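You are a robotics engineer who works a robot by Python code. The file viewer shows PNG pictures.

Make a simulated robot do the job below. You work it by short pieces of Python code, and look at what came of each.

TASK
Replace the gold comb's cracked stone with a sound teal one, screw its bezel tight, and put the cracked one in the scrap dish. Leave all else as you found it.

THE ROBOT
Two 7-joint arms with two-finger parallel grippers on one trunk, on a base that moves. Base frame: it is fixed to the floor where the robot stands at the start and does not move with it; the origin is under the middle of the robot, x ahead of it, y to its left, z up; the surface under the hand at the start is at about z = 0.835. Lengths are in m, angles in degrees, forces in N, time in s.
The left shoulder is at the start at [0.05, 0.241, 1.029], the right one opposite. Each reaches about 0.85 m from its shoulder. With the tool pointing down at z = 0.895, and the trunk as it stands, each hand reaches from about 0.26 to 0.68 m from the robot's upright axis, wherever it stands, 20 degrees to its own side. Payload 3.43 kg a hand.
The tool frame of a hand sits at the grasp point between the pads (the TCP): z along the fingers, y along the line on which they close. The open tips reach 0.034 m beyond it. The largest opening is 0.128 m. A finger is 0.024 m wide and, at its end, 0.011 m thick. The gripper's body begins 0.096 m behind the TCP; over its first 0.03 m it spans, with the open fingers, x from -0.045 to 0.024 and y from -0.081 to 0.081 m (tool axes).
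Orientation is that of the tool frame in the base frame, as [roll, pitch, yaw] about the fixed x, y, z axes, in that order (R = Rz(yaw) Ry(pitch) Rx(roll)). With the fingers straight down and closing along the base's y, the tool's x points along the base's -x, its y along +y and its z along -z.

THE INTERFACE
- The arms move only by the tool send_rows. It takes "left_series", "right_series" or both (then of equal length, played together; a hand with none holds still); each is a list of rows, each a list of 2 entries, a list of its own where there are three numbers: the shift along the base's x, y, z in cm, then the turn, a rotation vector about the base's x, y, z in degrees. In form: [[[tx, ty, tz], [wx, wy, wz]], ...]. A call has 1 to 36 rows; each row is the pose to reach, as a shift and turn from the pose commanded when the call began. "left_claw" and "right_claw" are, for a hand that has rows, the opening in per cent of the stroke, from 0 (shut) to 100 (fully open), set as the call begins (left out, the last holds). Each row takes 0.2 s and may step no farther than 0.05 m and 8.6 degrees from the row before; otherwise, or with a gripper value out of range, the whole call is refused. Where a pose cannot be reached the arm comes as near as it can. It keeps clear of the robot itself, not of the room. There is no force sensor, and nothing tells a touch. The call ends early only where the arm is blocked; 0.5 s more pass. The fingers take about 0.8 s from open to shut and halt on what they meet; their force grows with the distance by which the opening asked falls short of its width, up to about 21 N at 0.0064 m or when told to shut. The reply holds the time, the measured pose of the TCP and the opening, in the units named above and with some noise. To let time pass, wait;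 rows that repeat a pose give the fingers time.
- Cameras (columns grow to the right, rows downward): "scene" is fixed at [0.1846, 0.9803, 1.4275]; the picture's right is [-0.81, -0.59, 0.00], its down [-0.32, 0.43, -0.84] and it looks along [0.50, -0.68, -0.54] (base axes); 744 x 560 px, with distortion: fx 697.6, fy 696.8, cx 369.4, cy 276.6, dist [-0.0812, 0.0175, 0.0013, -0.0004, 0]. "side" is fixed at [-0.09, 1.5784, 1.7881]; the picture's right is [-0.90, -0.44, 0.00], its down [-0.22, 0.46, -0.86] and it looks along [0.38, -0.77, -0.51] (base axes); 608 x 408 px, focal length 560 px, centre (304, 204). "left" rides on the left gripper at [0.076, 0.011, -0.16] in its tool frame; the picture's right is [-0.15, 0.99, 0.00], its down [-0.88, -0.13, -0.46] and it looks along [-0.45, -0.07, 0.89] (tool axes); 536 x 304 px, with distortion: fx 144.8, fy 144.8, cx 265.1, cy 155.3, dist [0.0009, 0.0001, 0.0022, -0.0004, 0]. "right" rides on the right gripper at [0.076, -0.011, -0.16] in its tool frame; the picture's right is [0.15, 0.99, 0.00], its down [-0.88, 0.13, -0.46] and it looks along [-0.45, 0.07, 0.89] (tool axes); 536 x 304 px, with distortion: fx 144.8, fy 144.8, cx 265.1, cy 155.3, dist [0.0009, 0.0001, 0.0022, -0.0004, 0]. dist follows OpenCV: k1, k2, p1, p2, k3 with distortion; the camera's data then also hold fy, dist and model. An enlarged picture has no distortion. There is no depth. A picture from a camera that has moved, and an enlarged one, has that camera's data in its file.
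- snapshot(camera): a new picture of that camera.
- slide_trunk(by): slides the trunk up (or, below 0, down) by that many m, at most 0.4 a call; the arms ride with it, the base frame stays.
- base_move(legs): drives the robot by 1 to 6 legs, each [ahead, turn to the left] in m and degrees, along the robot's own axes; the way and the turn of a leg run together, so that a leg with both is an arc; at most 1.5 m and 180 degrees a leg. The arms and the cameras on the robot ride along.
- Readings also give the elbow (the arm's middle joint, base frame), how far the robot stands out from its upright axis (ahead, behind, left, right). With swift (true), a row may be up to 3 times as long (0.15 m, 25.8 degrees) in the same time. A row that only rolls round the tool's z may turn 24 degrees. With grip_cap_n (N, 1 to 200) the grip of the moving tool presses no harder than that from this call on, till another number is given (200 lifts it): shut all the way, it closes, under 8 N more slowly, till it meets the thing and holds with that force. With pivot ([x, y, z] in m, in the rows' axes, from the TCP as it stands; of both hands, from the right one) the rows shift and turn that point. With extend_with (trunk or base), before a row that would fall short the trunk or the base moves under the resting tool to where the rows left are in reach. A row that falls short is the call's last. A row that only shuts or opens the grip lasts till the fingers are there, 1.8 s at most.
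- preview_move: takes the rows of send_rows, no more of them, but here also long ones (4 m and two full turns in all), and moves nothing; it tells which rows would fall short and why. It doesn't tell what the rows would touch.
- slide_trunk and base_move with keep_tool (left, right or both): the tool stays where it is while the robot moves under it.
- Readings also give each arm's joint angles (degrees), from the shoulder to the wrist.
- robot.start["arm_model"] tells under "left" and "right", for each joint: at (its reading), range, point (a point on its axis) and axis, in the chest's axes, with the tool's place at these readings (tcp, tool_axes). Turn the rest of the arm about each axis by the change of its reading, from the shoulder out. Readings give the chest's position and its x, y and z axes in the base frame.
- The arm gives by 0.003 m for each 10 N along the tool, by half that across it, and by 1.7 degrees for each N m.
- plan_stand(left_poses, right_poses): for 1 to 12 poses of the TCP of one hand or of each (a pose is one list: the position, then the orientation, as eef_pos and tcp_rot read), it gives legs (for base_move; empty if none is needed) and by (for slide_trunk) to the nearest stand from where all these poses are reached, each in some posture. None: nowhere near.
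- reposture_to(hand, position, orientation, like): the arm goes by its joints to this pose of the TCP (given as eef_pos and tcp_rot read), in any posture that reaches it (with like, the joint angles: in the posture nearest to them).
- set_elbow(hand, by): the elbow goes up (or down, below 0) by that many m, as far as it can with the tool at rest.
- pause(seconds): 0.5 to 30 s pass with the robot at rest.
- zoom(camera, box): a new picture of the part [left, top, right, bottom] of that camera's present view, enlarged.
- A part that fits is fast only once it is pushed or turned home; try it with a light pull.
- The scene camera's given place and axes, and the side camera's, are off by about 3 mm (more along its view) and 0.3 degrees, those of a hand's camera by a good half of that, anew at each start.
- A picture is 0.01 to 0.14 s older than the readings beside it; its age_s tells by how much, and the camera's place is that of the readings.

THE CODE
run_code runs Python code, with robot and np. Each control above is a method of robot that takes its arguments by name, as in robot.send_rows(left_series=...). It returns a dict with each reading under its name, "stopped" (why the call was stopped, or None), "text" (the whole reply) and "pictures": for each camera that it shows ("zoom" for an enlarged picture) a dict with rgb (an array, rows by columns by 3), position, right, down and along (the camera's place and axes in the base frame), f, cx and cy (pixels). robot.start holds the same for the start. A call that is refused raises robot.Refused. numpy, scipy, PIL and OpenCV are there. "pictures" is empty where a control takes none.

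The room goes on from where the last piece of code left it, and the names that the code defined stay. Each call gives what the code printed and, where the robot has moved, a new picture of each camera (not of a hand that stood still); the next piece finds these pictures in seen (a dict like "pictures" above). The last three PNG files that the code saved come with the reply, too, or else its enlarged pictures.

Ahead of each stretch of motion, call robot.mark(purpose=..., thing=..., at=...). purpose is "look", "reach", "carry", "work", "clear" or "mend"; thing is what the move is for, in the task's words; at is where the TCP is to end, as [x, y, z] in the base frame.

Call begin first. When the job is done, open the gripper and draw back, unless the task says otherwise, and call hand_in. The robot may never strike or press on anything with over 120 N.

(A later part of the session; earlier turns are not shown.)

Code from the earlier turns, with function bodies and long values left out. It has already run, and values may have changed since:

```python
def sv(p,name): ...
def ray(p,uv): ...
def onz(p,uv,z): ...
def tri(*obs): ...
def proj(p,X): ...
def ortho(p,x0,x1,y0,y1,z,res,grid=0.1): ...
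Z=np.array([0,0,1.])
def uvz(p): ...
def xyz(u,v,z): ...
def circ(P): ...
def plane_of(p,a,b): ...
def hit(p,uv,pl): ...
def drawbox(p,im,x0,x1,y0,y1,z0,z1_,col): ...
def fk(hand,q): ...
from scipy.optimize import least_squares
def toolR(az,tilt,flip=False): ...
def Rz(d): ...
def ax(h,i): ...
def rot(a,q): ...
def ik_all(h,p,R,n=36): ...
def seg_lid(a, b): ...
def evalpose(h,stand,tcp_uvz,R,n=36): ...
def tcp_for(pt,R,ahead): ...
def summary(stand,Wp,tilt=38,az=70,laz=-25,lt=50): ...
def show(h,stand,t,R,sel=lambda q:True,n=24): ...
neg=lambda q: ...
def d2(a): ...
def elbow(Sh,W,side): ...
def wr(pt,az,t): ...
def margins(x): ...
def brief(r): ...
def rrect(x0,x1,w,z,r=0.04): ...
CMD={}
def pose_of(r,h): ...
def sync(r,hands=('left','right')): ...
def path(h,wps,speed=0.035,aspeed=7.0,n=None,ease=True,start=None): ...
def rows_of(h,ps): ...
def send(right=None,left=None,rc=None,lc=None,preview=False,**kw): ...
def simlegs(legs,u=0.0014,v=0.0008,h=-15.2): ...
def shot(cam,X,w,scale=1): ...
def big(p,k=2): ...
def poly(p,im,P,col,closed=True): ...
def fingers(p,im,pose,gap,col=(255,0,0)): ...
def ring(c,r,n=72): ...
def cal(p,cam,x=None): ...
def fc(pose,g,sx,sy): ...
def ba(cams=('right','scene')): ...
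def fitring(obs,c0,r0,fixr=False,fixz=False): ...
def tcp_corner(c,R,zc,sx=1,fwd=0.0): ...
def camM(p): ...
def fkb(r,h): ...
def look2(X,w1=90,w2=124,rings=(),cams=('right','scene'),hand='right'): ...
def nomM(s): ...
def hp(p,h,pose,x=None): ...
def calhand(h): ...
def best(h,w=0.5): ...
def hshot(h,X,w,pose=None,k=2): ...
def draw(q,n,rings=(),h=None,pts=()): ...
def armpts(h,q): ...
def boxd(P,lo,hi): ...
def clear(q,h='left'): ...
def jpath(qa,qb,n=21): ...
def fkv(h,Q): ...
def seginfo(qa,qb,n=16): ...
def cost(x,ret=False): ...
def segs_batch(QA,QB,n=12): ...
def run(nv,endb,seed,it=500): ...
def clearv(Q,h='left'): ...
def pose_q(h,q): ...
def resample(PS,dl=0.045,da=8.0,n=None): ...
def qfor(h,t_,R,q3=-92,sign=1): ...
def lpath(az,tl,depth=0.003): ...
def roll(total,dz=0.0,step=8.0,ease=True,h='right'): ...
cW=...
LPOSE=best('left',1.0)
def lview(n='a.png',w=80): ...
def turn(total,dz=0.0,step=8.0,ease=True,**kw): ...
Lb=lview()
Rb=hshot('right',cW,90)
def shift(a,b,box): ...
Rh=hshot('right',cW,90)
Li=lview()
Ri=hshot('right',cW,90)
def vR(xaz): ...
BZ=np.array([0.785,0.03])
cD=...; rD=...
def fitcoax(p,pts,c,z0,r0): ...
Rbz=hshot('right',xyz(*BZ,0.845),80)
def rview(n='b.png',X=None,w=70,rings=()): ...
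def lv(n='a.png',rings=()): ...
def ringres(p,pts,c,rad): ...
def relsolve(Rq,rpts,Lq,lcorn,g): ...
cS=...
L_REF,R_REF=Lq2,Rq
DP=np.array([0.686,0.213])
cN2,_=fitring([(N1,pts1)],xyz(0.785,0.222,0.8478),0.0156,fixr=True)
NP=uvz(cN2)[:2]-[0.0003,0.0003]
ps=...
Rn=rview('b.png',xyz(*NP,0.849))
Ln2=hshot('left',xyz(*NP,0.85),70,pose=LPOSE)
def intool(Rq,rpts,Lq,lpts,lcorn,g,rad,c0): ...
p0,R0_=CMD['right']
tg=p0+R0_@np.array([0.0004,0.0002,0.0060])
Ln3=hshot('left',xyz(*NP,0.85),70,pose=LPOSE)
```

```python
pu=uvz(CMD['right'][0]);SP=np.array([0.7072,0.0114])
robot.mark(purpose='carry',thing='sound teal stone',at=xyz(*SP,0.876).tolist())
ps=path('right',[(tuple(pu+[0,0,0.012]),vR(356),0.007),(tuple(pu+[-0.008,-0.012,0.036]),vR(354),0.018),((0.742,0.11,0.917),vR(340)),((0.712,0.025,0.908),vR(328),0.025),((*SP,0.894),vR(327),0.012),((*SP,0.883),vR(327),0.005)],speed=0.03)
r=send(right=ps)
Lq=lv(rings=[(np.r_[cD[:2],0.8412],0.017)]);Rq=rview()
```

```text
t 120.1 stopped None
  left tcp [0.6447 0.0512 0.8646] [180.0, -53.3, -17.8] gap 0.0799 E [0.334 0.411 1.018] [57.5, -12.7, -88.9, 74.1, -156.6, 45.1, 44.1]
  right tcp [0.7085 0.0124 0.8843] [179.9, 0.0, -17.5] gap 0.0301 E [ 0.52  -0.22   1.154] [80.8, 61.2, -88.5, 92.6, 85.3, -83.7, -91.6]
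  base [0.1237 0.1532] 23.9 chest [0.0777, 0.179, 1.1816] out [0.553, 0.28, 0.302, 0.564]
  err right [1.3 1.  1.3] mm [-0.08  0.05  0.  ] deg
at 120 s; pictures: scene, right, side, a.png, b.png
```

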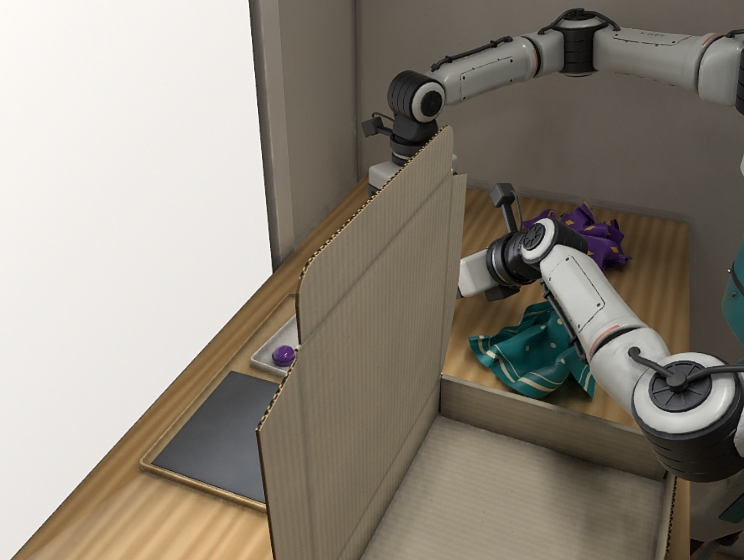

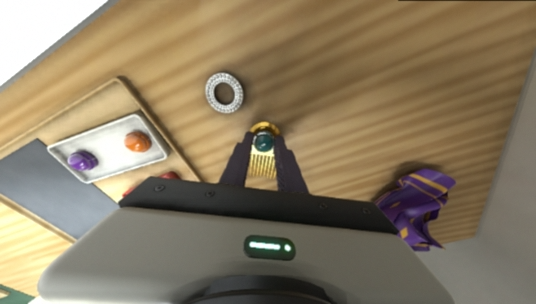

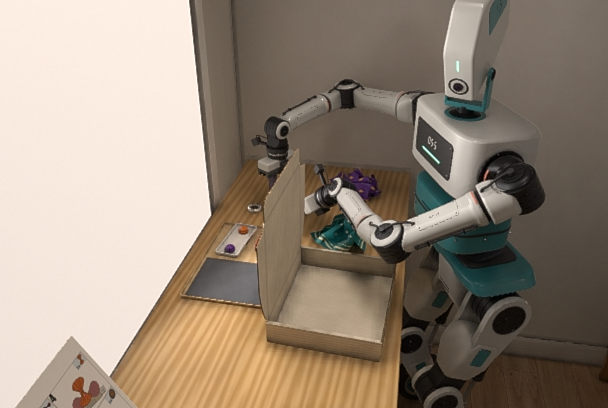

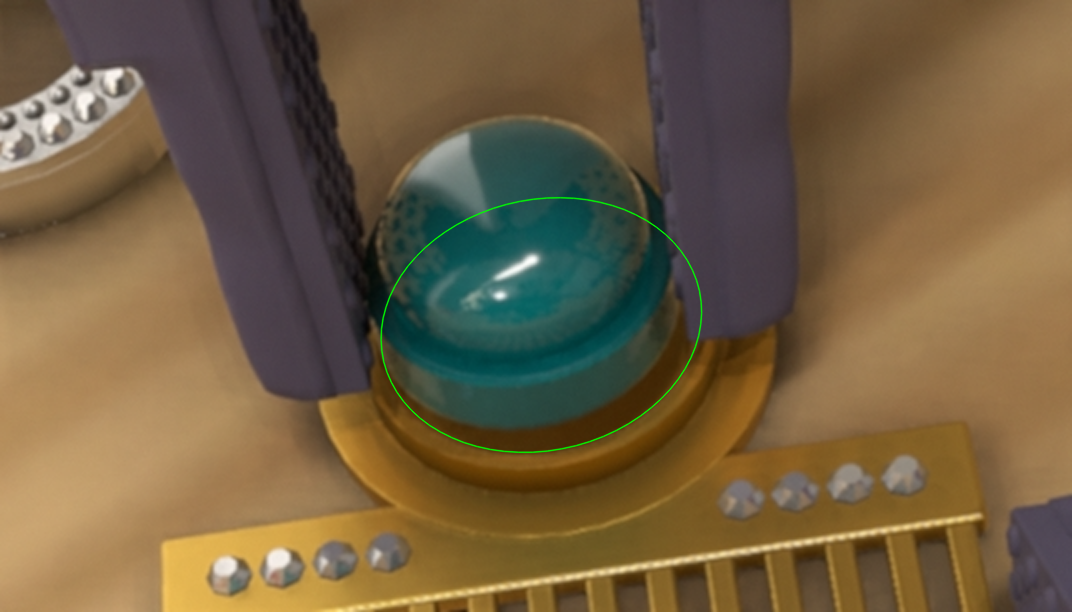

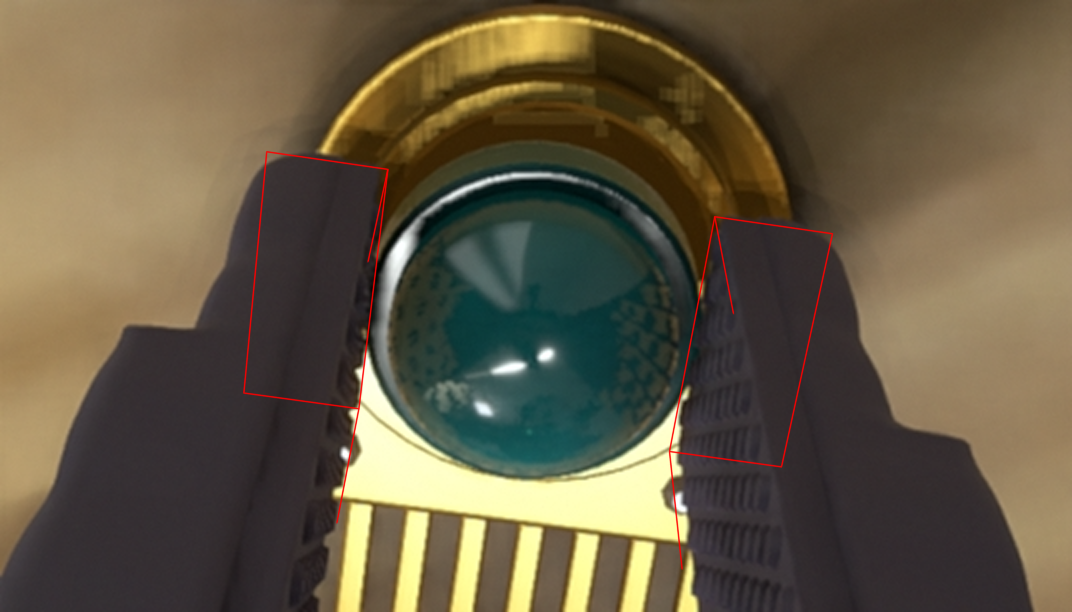

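```python
dd,tip=relsolve(Rq,[([(322,152),(365,82),(440,32),(535,14),(635,35),(725,100),(780,180),(790,215),(660,457),(610,473),(440,460),(370,412)],cD,rD)],Lq,[((-1,-1),(371,390)),((-1,1),(690,340))],0.0301)
Rq2=dict(Rq);Rq2['position']=Rq['position']+dd
cS2,_=fitring([(Rq2,[(368,312),(390,236),(452,182),(535,163),(615,183),(678,243),(699,315),(674,400),(605,461),(530,477),(442,453),(388,393)]),(Lq,[(370,295),(387,338),(440,376),(505,387),(585,371),(648,322),(671,260),(655,193)])],cD+0.014*Z,0.0156)
print('stone rel seat',uvz(cS2-cD)*1e3)
cS3,_=fitring([(Rq2,[(440,170),(490,147),(540,141),(600,152),(660,192)]),(Lq,[(400,390),(450,420),(515,428),(590,412),(650,368),(676,315)])],cD+0.007*Z,0.0156,fixr=True)
print('bottom rel seat',uvz(cS3-cD)*1e3)
```

```text
offset mm [ 0.8 -0.7  0. ] tip rel. seat floor mm [-0.2  1.2 12.3] res [-0.28  0.06  0.09 -0.06 -0.28 -0.47 -0.15 -0.08 -0.1  -0.23 -0.2  -0.26
  0.05 -0.13  0.09 -0.02]
ring [0.7083 0.0113 0.8513] r 0.0156 rms mm 0.15
stone rel seat [-0.5792  1.3414 13.9125]
ring [0.7084 0.0114 0.8447] r 0.0156 rms mm 0.24
bottom rel seat [-0.4767  1.4289  7.2993]
at 120 s; pictures: none, as the robot has not moved
```

```python
p0,R0_=CMD['right'];l=xyz(0.0005,-0.0014,0)
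r=send(right=[(p0+l*0.7-0.0005*Z,R0_),(p0+l-0.0015*Z,R0_),(p0+l-0.0028*Z,R0_),(p0+l-0.0045*Z,R0_),(p0+l-0.006*Z,R0_),(p0+l-0.007*Z,R0_)])
Lq=lv(rings=[(np.r_[cD[:2],0.8447],0.0156)]);Rq=rview()
```

```text
t 121.5 stopped None
  left tcp [0.6447 0.0512 0.8646] [180.0, -53.3, -17.8] gap 0.0799 E [0.334 0.411 1.018] [57.5, -12.7, -88.9, 74.1, -156.6, 45.2, 44.1]
  right tcp [0.7093 0.0097 0.8771] [179.9, 0.0, -17.5] gap 0.0301 E [ 0.519 -0.221  1.15 ] [80.0, 61.3, -88.7, 92.1, 84.9, -82.8, -92.1]
  base [0.1237 0.1532] 23.9 chest [0.0777, 0.179, 1.1816] out [0.553, 0.28, 0.302, 0.564]
  err right [ 1.6 -0.3  1.1] mm [-0.08  0.05  0.  ] deg
at 122 s; pictures: scene, right, side, a.png, b.png
```

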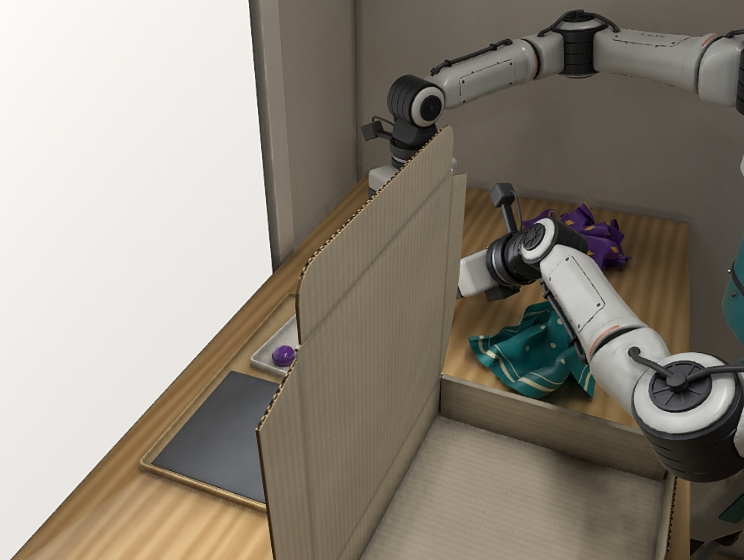

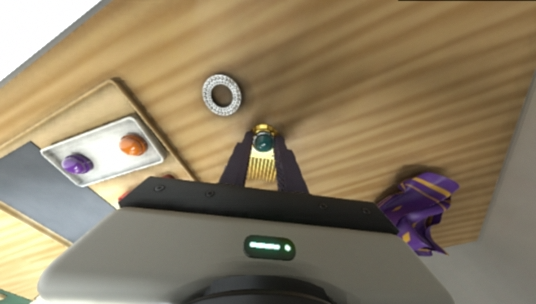

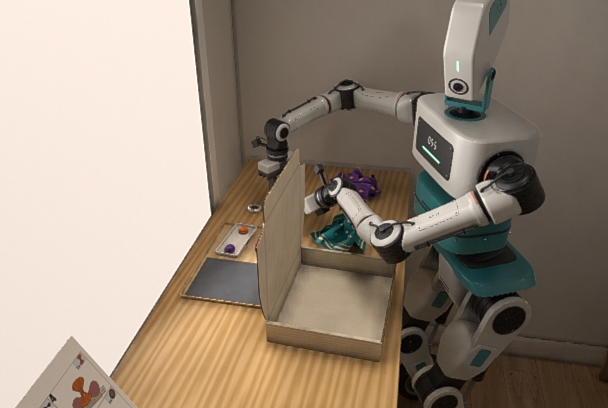

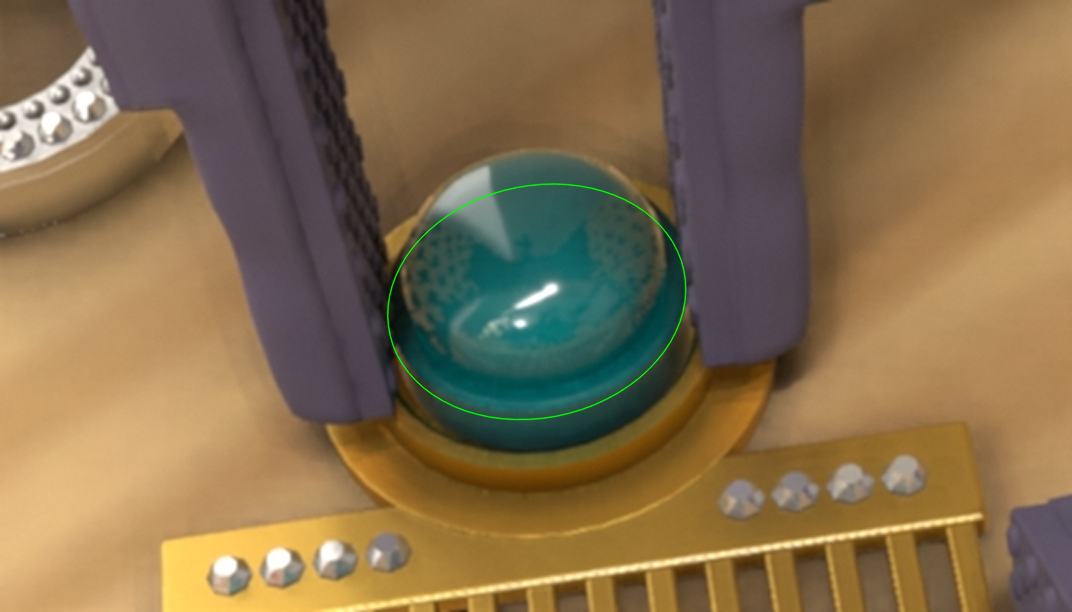

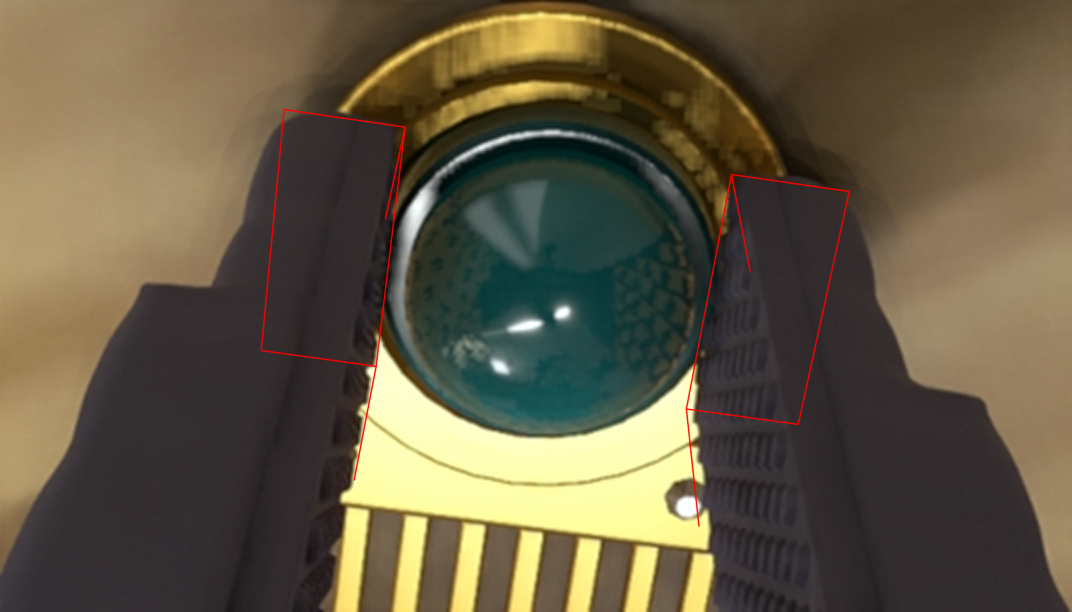

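```python
cZ,rZ=fitring([(Rbz,[(323,300),(345,210),(415,140),(525,113),(630,140),(705,212),(730,305),(705,395),(630,468),(530,495),(420,466),(348,392)])],xyz(*BZ,0.8455),0.0235,fixz=True)
robot.mark(purpose='clear',thing='sound teal stone',at=xyz(*SP,0.90).tolist())
r=send(right=[CMD['right']],rc=44,grip_cap_n=200)
Ls=lv('c.png',rings=[(np.r_[cD[:2],0.8447],0.0156)])
pu=uvz(CMD['right'][0]);BP=np.array([0.785,0.030])
robot.mark(purpose='reach',thing='bezel',at=xyz(*BP,0.8728).tolist())
ps=path('right',[(tuple(pu+[0,0,0.016]),vR(327),0.01),(tuple(pu+[0.015,0.004,0.026]),vR(336)),((0.775,0.028,0.897),vR(365)),((*BP,0.886),vR(372),0.01),((*BP,0.8728),vR(372),0.006)],speed=0.025)
r=send(right=ps)
Rz1=rview('b.png',xyz(*BP,0.8455),90,rings=[(xyz(*BP,0.8455),0.0235)])
Lz=hshot('left',xyz(*BP,0.845),70,pose=LPOSE);draw(Lz,'a.png')
```

```text
ring [0.7858 0.0309 0.8455] r 0.0231 rms mm 0.13
t 122.3 stopped None
  left tcp [0.6446 0.0512 0.8646] [180.0, -53.3, -17.8] gap 0.0799 E [0.334 0.411 1.018] [57.5, -12.7, -88.9, 74.1, -156.6, 45.1, 44.1]
  right tcp [0.7091 0.0099 0.8769] [179.9, -0.1, -17.5] gap 0.0563 E [ 0.519 -0.221  1.15 ] [80.0, 61.3, -88.7, 92.1, 84.8, -82.8, -92.0]
  base [0.1237 0.1532] 23.9 chest [0.0777, 0.179, 1.1816] out [0.553, 0.28, 0.302, 0.564]
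  err right [ 1.4 -0.1  0.9] mm [-0.14 -0.03 -0.  ] deg
t 125.1 stopped None
  left tcp [0.6446 0.0512 0.8647] [180.0, -53.2, -17.8] gap 0.0799 E [0.336 0.416 1.018] [57.9, -12.7, -88.6, 74.6, -156.2, 45.7, 44.0]
  right tcp [0.784  0.03   0.8738] [180.0, 0.0, 27.2] gap 0.0563 E [ 0.554 -0.161  1.145] [82.2, 48.3, -89.5, 67.5, 87.3, -83.1, -148.6]
  base [0.1237 0.1532] 23.9 chest [0.0766, 0.179, 1.1764] out [0.656, 0.28, 0.302, 0.518]
  err right [-1. -0.  1.] mm [-0.  -0.  -0.3] deg
at 125 s; pictures: scene, right, side, c.png, b.png, a.png
```

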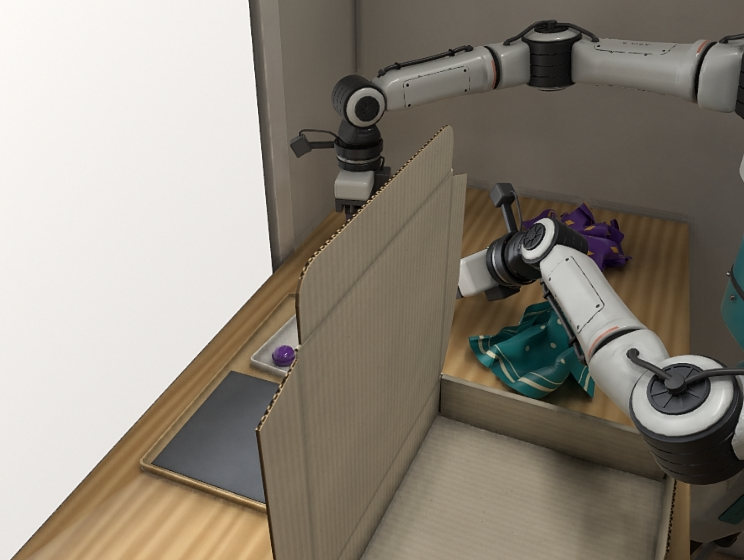

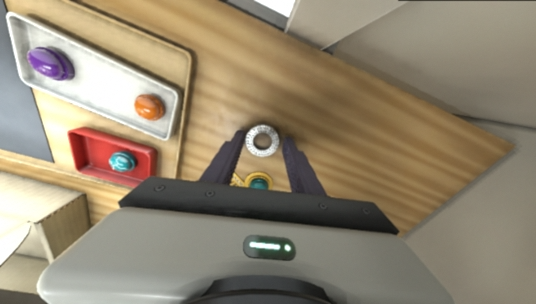

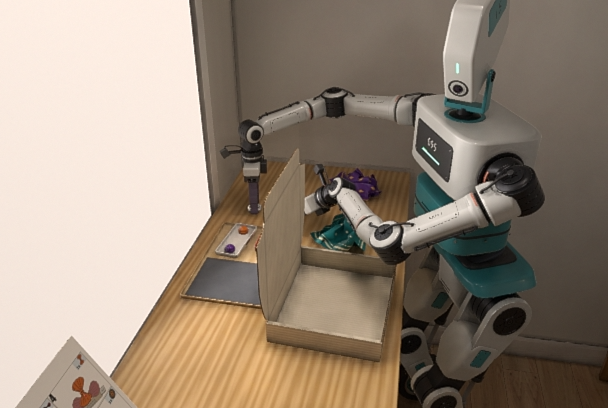

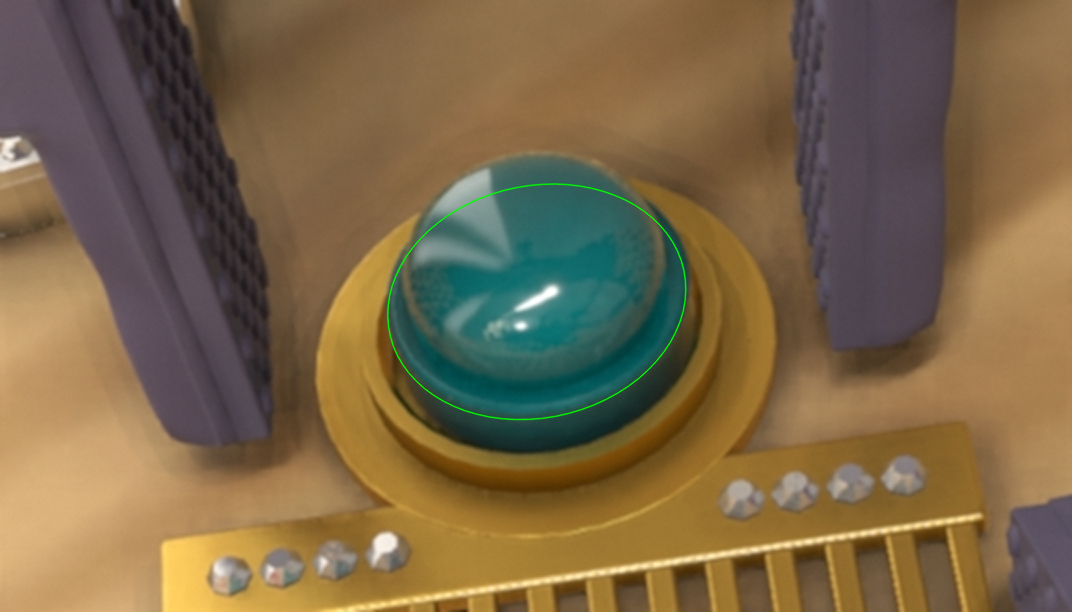

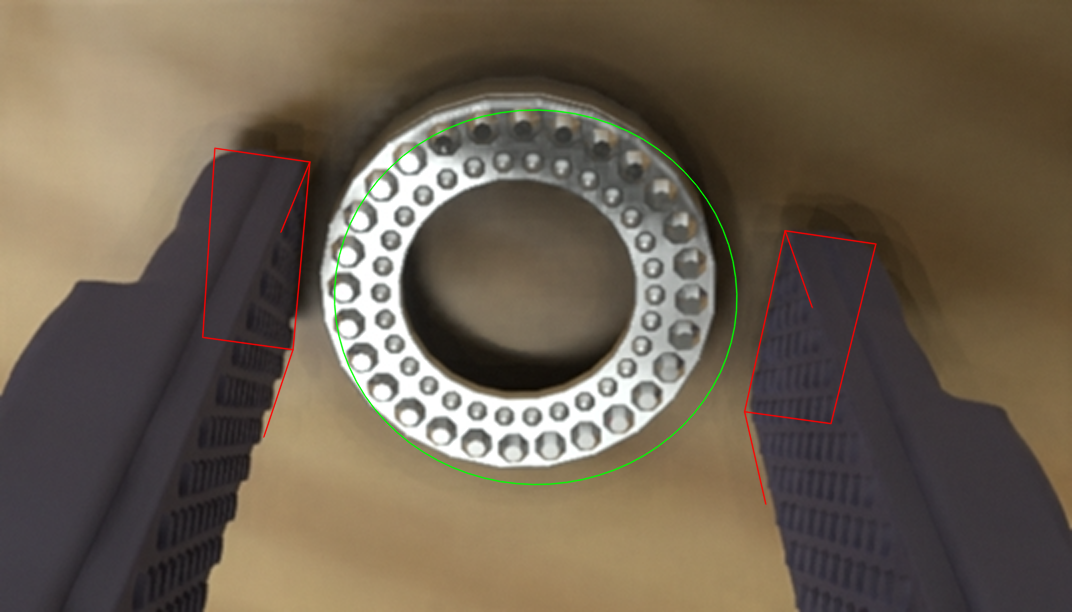

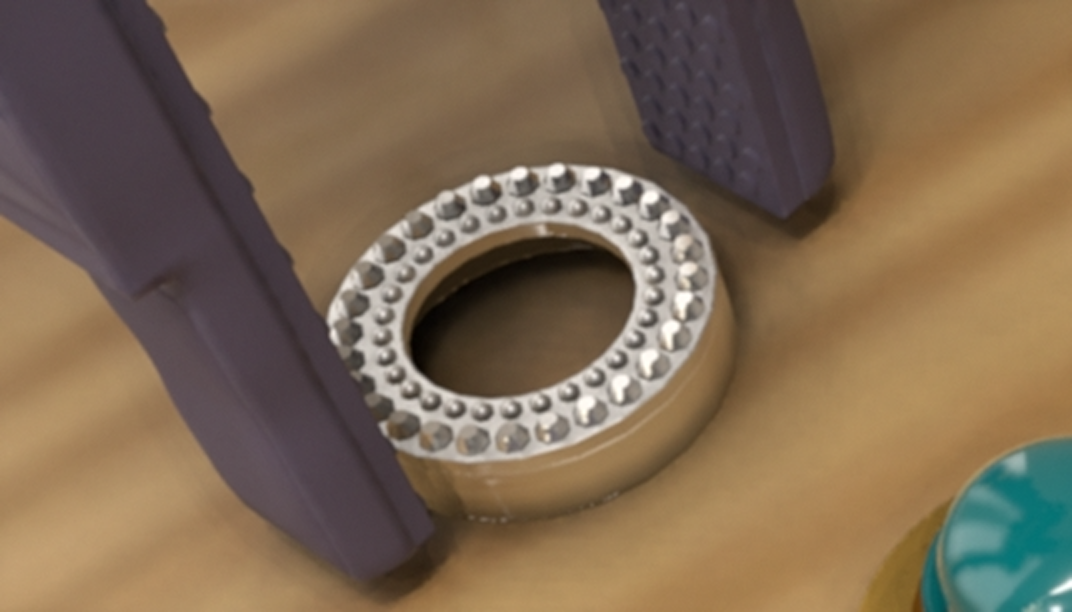

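```python
ct=intool(Rz1,[(321,275),(345,190),(412,120),(520,93),(620,118),(692,190),(716,280),(692,370),(620,441),(520,467),(412,440),(345,368)],Lz,[(329,315),(365,245),(440,193),(550,164),(640,178),(700,225),(715,280),(690,355),(620,420),(520,458),(440,461)],[((-1,-1),(433,533)),((-1,1),(786,218)),((1,1),(651,146))],0.0563,0.0233,xyz(*BP,0.8455))
# earlier centred grips on the threaded bezel, by the right camera alone
for nm,q,pts in (('Rb',Rb,[(338,300),(365,210),(435,145),(535,121),(635,147),(706,215),(735,305),(705,400),(635,466),(535,490),(435,464),(365,397)]),('Rh',Rh,[(342,305),(368,215),(440,150),(540,127),(640,152),(708,220),(735,308),(706,400),(635,467),(535,490),(438,464),(368,397)])):
    t_,R_=q['pose'];c_,_=fitring([(q,pts)],t_+R_[:,2]*ct[2],0.0233,fixz=True);print(nm,R_.T@(c_-t_)*1e3)
```

```text
in tool mm [ 1.39 -1.97 30.04] above tips 3.96 cam shift [ 0.5  0.1 -2.9] r 0.023460610149661117 rms 0.66
ring [0.7078 0.0118 0.8459] r 0.0235 rms mm 0.10
Rb [-1.1209  0.1671 30.0372]
ring [0.7056 0.012  0.8492] r 0.0232 rms mm 0.09
Rh [-1.474  -0.2039 30.0354]
at 125 s; pictures: none, as the robot has not moved
```

```python
p0,R0_=CMD['right'];tg=p0+R0_@np.array([0.0018,-0.002,0.0012])
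r=send(right=[(p0+(tg-p0)*s,R0_) for s in (0.6,1)])
r=send(right=[CMD['right']],rc=0)
Rz2=rview('c.png',xyz(*BP,0.8455),90)
pu=uvz(CMD['right'][0]);TP=np.array([0.7068,0.0112])
robot.mark(purpose='carry',thing='bezel',at=xyz(*TP,0.879).tolist())
ps=path('right',[(tuple(pu+[0,0,0.012]),vR(373),0.008),(tuple(pu+[-0.014,-0.004,0.028]),vR(378),0.018),((0.718,0.014,0.902),vR(394),0.022),((*TP,0.896),vR(397),0.008),((*TP,0.888),vR(397),0.005)])
r=send(right=ps)
Lq=lv();Rq=rview(w=90)
```

```text
t 125.8 stopped None
  left tcp [0.6446 0.0512 0.8647] [180.0, -53.2, -17.8] gap 0.0799 E [0.336 0.416 1.018] [57.9, -12.7, -88.6, 74.6, -156.2, 45.7, 44.0]
  right tcp [0.7866 0.0325 0.8721] [180.0, -0.1, 27.2] gap 0.0563 E [ 0.557 -0.155  1.147] [82.0, 47.7, -89.5, 66.7, 87.2, -82.9, -148.8]
  base [0.1237 0.1532] 23.9 chest [0.0766, 0.179, 1.1764] out [0.658, 0.28, 0.302, 0.516]
  err right [0.2 0.1 0.5] mm [ 0.02 -0.1  -0.3 ] deg
t 127.1 stopped None
  left tcp [0.6446 0.0512 0.8647] [180.0, -53.2, -17.8] gap 0.0799 E [0.336 0.416 1.018] [58.0, -12.7, -88.6, 74.6, -156.2, 45.8, 44.0]
  right tcp [0.7868 0.0324 0.8726] [-180.0, -0.2, 27.6] gap 0.0463 E [ 0.554 -0.156  1.146] [82.1, 47.7, -89.4, 66.7, 87.1, -83.0, -149.1]
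  base [0.1237 0.1532] 23.9 chest [0.0766, 0.179, 1.1764] out [0.658, 0.28, 0.302, 0.516]
  err right [0.4 0.1 1. ] mm [ 0.04 -0.2   0.1 ] deg
t 129.8 stopped None
  left tcp [0.6447 0.0511 0.8646] [180.0, -53.3, -17.8] gap 0.0799 E [0.336 0.413 1.022] [57.4, -12.7, -88.9, 74.0, -156.7, 45.1, 44.1]
  right tcp [0.7065 0.011  0.8893] [179.7, -0.1, 52.5] gap 0.0463 E [ 0.519 -0.224  1.155] [81.1, 61.6, -88.3, 93.0, 85.1, -84.1, -161.4]
  base [0.1237 0.1532] 23.9 chest [0.0758, 0.1793, 1.1818] out [0.575, 0.28, 0.302, 0.565]
  err right [-0.3 -0.2  1.3] mm [-0.18 -0.26 -0.  ] deg
at 130 s; pictures: scene, right, side, c.png, a.png, b.png
```

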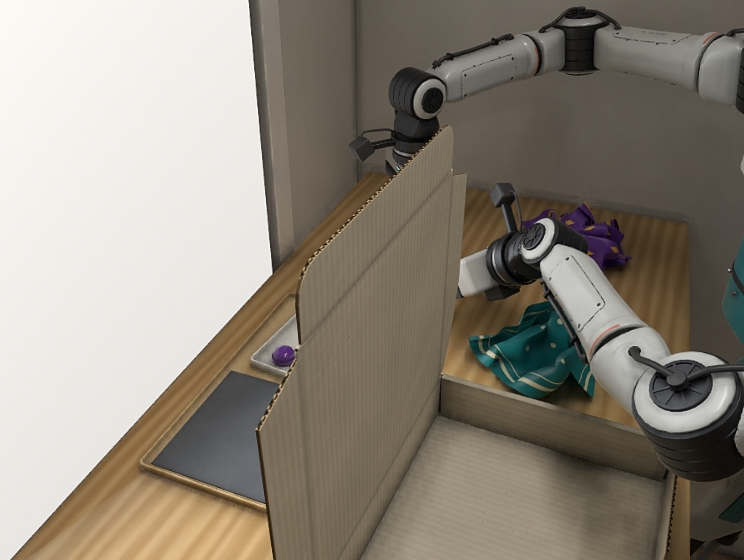

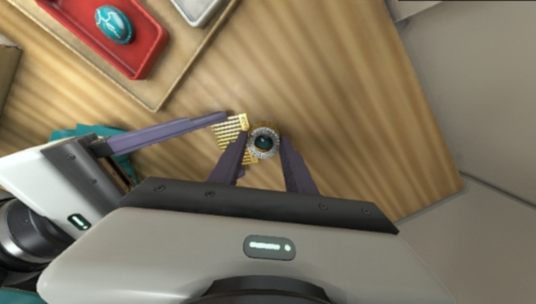

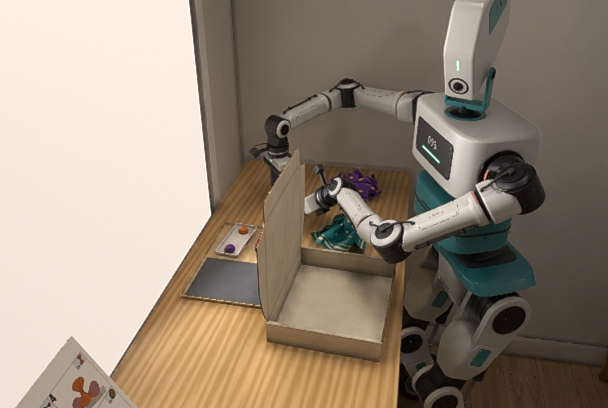

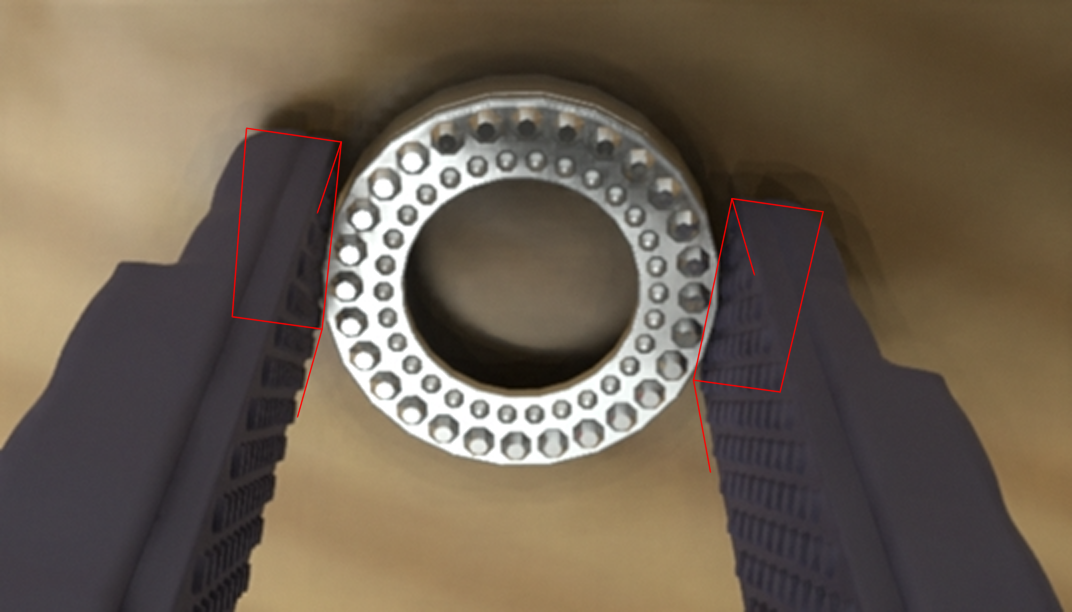

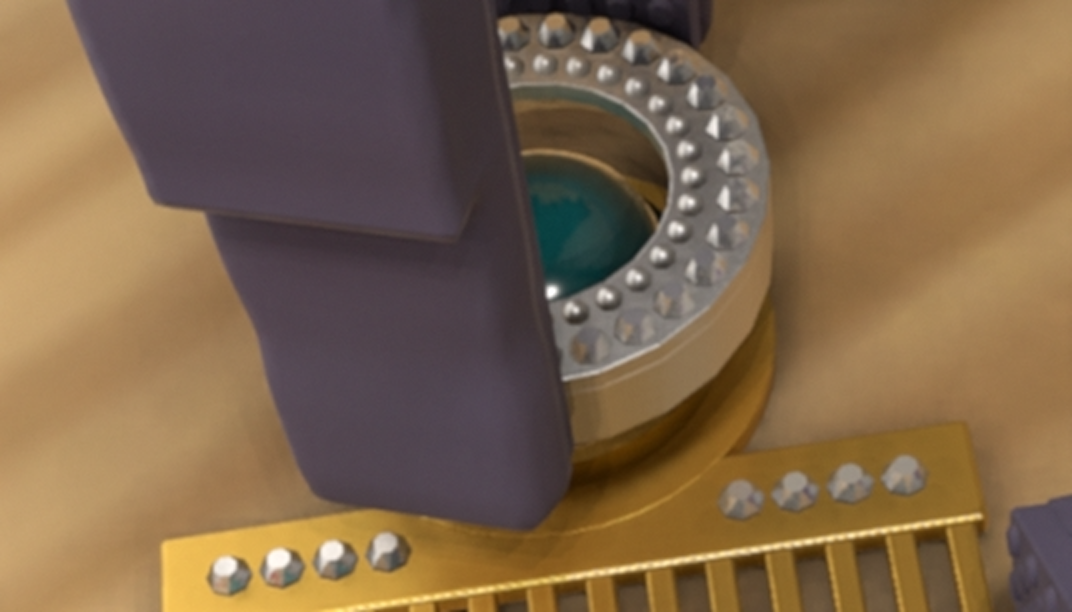

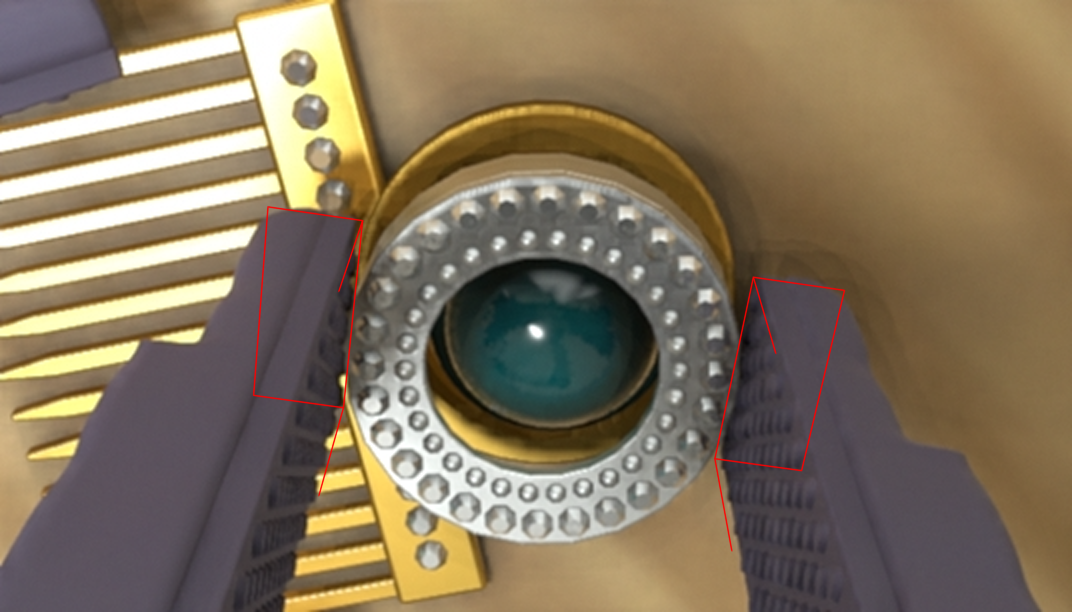

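```python
def bezsolve(Rq,rdisc,rtop,Lq,ltop,lin,rin,c0):
    def res(x):
        q=dict(Rq);q['position']=Rq['position']+x[3:6];c=c0+x[:3]
        return np.concatenate([ringres(q,rdisc,cD,rD)*4,ringres(q,rtop,c,0.0233+x[6])*4,ringres(Lq,ltop,c,0.0233+x[6])*4,ringres(Lq,lin,c,0.0138+x[7])*4,ringres(q,rin,c,0.0138+x[7])*4,(x[3:6]-xyz(0.001,-0.0012,0.0003))/0.0012,[x[6]/0.0003]])
    s=least_squares(res,np.zeros(8),x_scale=1e-3);print('bezel top rel seat',(uvz(c0+s.x[:3]-cD)*1e3).round(2),'d',(uvz(s.x[3:6])*1e3).round(1),s.x[6:],'rms %.2f'%np.sqrt(np.mean(s.fun**2)));return c0+s.x[:3]-cD
off=bezsolve(Rq,[(390,200),(440,146),(500,116),(550,110),(620,122),(680,165),(720,228),(733,285),(470,449),(540,464),(600,454)],[(347,360),(372,272),(440,203),(545,177),(645,203),(715,272),(739,360),(712,450),(640,519),(545,543),(440,517),(372,448)],
 Lq,[(520,14),(600,17),(680,45),(740,95),(768,165),(755,235),(705,300),(640,352),(570,377)],[(530,84),(600,92),(650,125),(672,175),(660,230),(615,275),(565,298)],[(426,365),(455,292),(540,259),(625,290),(659,362),(630,436),(540,470),(460,440)],cD+0.023*Z)
```

```text
bezel top rel seat [-0.99 -0.5  22.92] d [3.3 0.4 4.5] [0.0003 0.0003] rms 1.09
at 130 s; pictures: none, as the robot has not moved
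```

```python
def relfeat(q,top,feat,disc,hb):
    t_,R_=q['pose'];zt=(t_+R_[:,2]*0.0287)[2]
    c_,_=fitring([(q,top)],np.r_[t_[:2],zt],0.0233,fixz=True)
    zd=zt-hb;F=np.array([uvz(onz(q,t,zd+0.002)-c_)[:2] for t in feat])*1e3
    d_,_=fitring([(q,disc)],np.r_[t_[:2],zd],0.0243,fixz=True)
    print(F.round(2).tolist(),'mean',F.mean(0).round(2),'disc-bezel',(uvz(d_-c_)[:2]*1e3).round(2),'in tool',(R_.T@(c_-t_)*1e3).round(2))
relfeat(Ri,[(341,305),(368,215),(440,148),(540,124),(640,150),(708,218),(734,306),(705,398),(635,465),(535,489),(436,462),(367,396)],[(287,41),(298,88),(405,511),(413,545)],[(380,172),(440,112),(500,88),(545,83),(620,98),(685,145),(722,205)],0.0130)
relfeat(Rq,[(347,360),(372,272),(440,203),(545,177),(645,203),(715,272),(739,360),(712,450),(640,519),(545,543),(440,517),(372,448)],[(299,67),(311,111),(421,520),(430,555)],[(385,188),(440,133),(500,107),(550,102),(620,115),(685,160),(722,218)],0.0229)
```

```text
ring [0.7065 0.0123 0.8506] r 0.0231 rms mm 0.09
ring [0.7076 0.0125 0.8376] r 0.0233 rms mm 0.04
[[-0.7, 41.41], [-3.82, 36.79], [-35.03, -11.42], [-37.95, -15.78]] mean [-19.37  12.75] disc-bezel [1.11 0.23] in tool [-0.72 -0.08 28.7 ]
ring [0.7058 0.0103 0.86  ] r 0.0231 rms mm 0.12
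ring [0.7073 0.0113 0.8371] r 0.0242 rms mm 0.05
[[0.46, 42.49], [-2.49, 37.92], [-33.74, -10.18], [-36.82, -14.81]] mean [-18.15  13.85] disc-bezel [1.48 1.07] in tool [-1.18  0.08 28.7 ]
at 130 s; pictures: none, as the robot has not moved
```

```python
p0,R0_=CMD['right'];l=xyz(0.0009,0.0008,0)
r=send(right=[(p0+l*a_-d_*Z,R0_) for a_,d_ in ((0.7,0.001),(1,0.003),(1,0.0055),(1,0.0075),(1,0.009),(1,0.0102))])
Lt=lview();Rt=hshot('right',cW,90);draw(Rt,'b.png',[],'right')
print('bezel vs 605deg',shift(Li,Lt,(640,120,735,300)),'bar',shift(Lb,Lt,(690,350,920,440)))
```

```text
t 131.2 stopped None
  left tcp [0.6445 0.051  0.8647] [180.0, -53.2, -17.8] gap 0.0798 E [0.336 0.413 1.022] [57.4, -12.7, -88.9, 74.0, -156.7, 45.1, 44.1]
  right tcp [0.708  0.0129 0.879 ] [179.7, -0.1, 52.5] gap 0.0463 E [ 0.522 -0.22   1.154] [80.0, 61.1, -88.5, 92.5, 84.6, -82.9, -161.5]
  base [0.1237 0.1532] 23.9 chest [0.0758, 0.1792, 1.1818] out [0.575, 0.28, 0.302, 0.564]
  err right [0.3 0.9 1.2] mm [-0.18 -0.26 -0.  ] deg
bezel vs 605deg (-2, -2, 0.83) bar (-1, -1, 0.93)
at 131 s; pictures: scene, right, side, a.png, b.png
```

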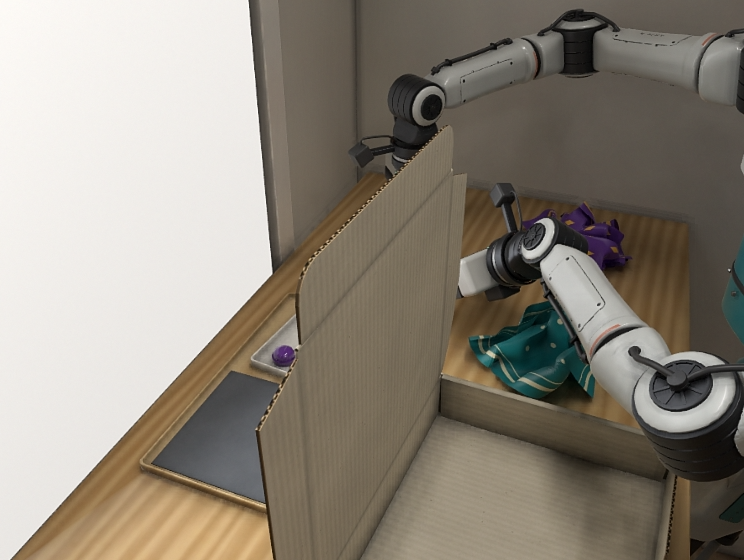

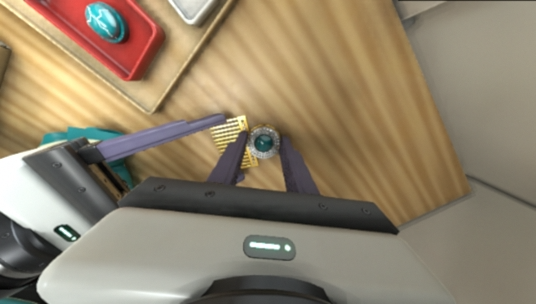

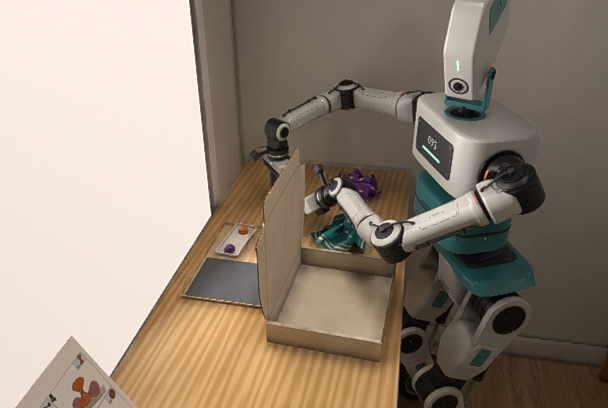

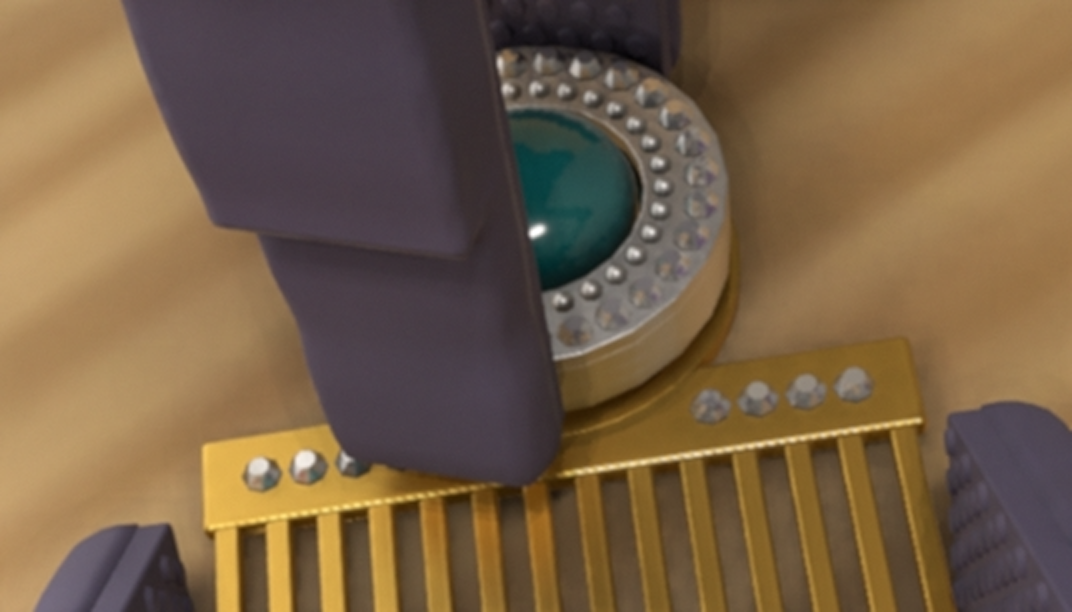

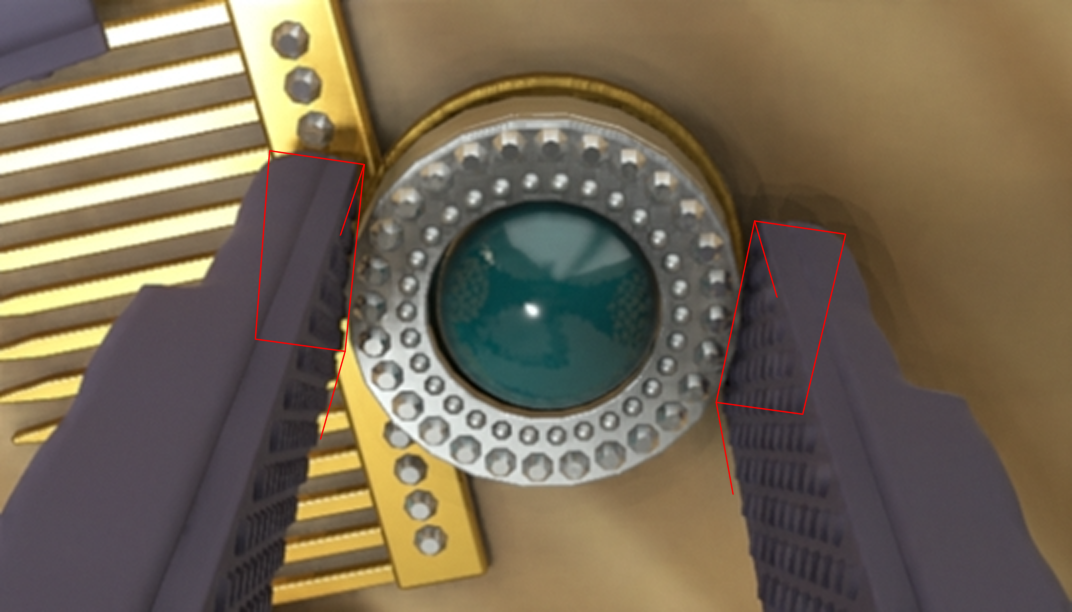

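```python
robot.mark(purpose='work',thing='bezel',at=(CMD['right'][0]-0.002*Z).tolist())
r=turn(-25,dz=-0.001,step=8.3);IN=25
r=turn(-235,dz=-0.001,step=8.3);IN+=235
Lu=lview();Ru=hshot('right',cW,90);draw(Ru,'b.png',[],'right')
print('bar',shift(Lb,Lu,(200,420,380,530)))
```

```text
t 132.5 stopped None
  left tcp [0.6445 0.051  0.8647] [180.0, -53.2, -17.8] gap 0.0799 E [0.336 0.414 1.019] [57.8, -12.7, -88.8, 74.4, -156.3, 45.5, 44.0]
  right tcp [0.7089 0.0113 0.8772] [179.9, -0.3, 27.5] gap 0.0463 E [ 0.524 -0.222  1.154] [81.5, 61.3, -90.2, 92.6, 85.3, -82.4, -136.6]
  base [0.1237 0.1531] 23.9 chest [0.0781, 0.1782, 1.1785] out [0.578, 0.28, 0.302, 0.564]
  err right [ 1.2 -0.7  0.4] mm [-0.04 -0.31 -0.  ] deg
  err left [-0.5 -0.   0.9] mm [-0.11 -0.17 -0.05] deg
t 138.9 stopped None
  left tcp [0.6451 0.0516 0.8647] [-179.8, -53.3, -17.8] gap 0.0799 E [0.336 0.414 1.019] [57.7, -12.7, -88.8, 74.2, -156.5, 45.3, 44.1]
  right tcp [0.7064 0.0132 0.8768] [-179.8, -0.3, 152.2] gap 0.0463 E [ 0.52  -0.219  1.144] [77.0, 60.9, -84.3, 92.0, 83.8, -84.7, 98.2]
  base [0.1237 0.1532] 23.9 chest [0.0766, 0.1793, 1.1796] out [0.549, 0.28, 0.302, 0.564]
  err right [-1.3  1.2  1. ] mm [ 0.06  0.36 -0.3 ] deg
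  err left [0.2 0.5 0.9] mm [-0.06 -0.32  0.11] deg
bar (-2, 3, 0.96)
at 139 s; pictures: scene, right, side, a.png, b.png
```

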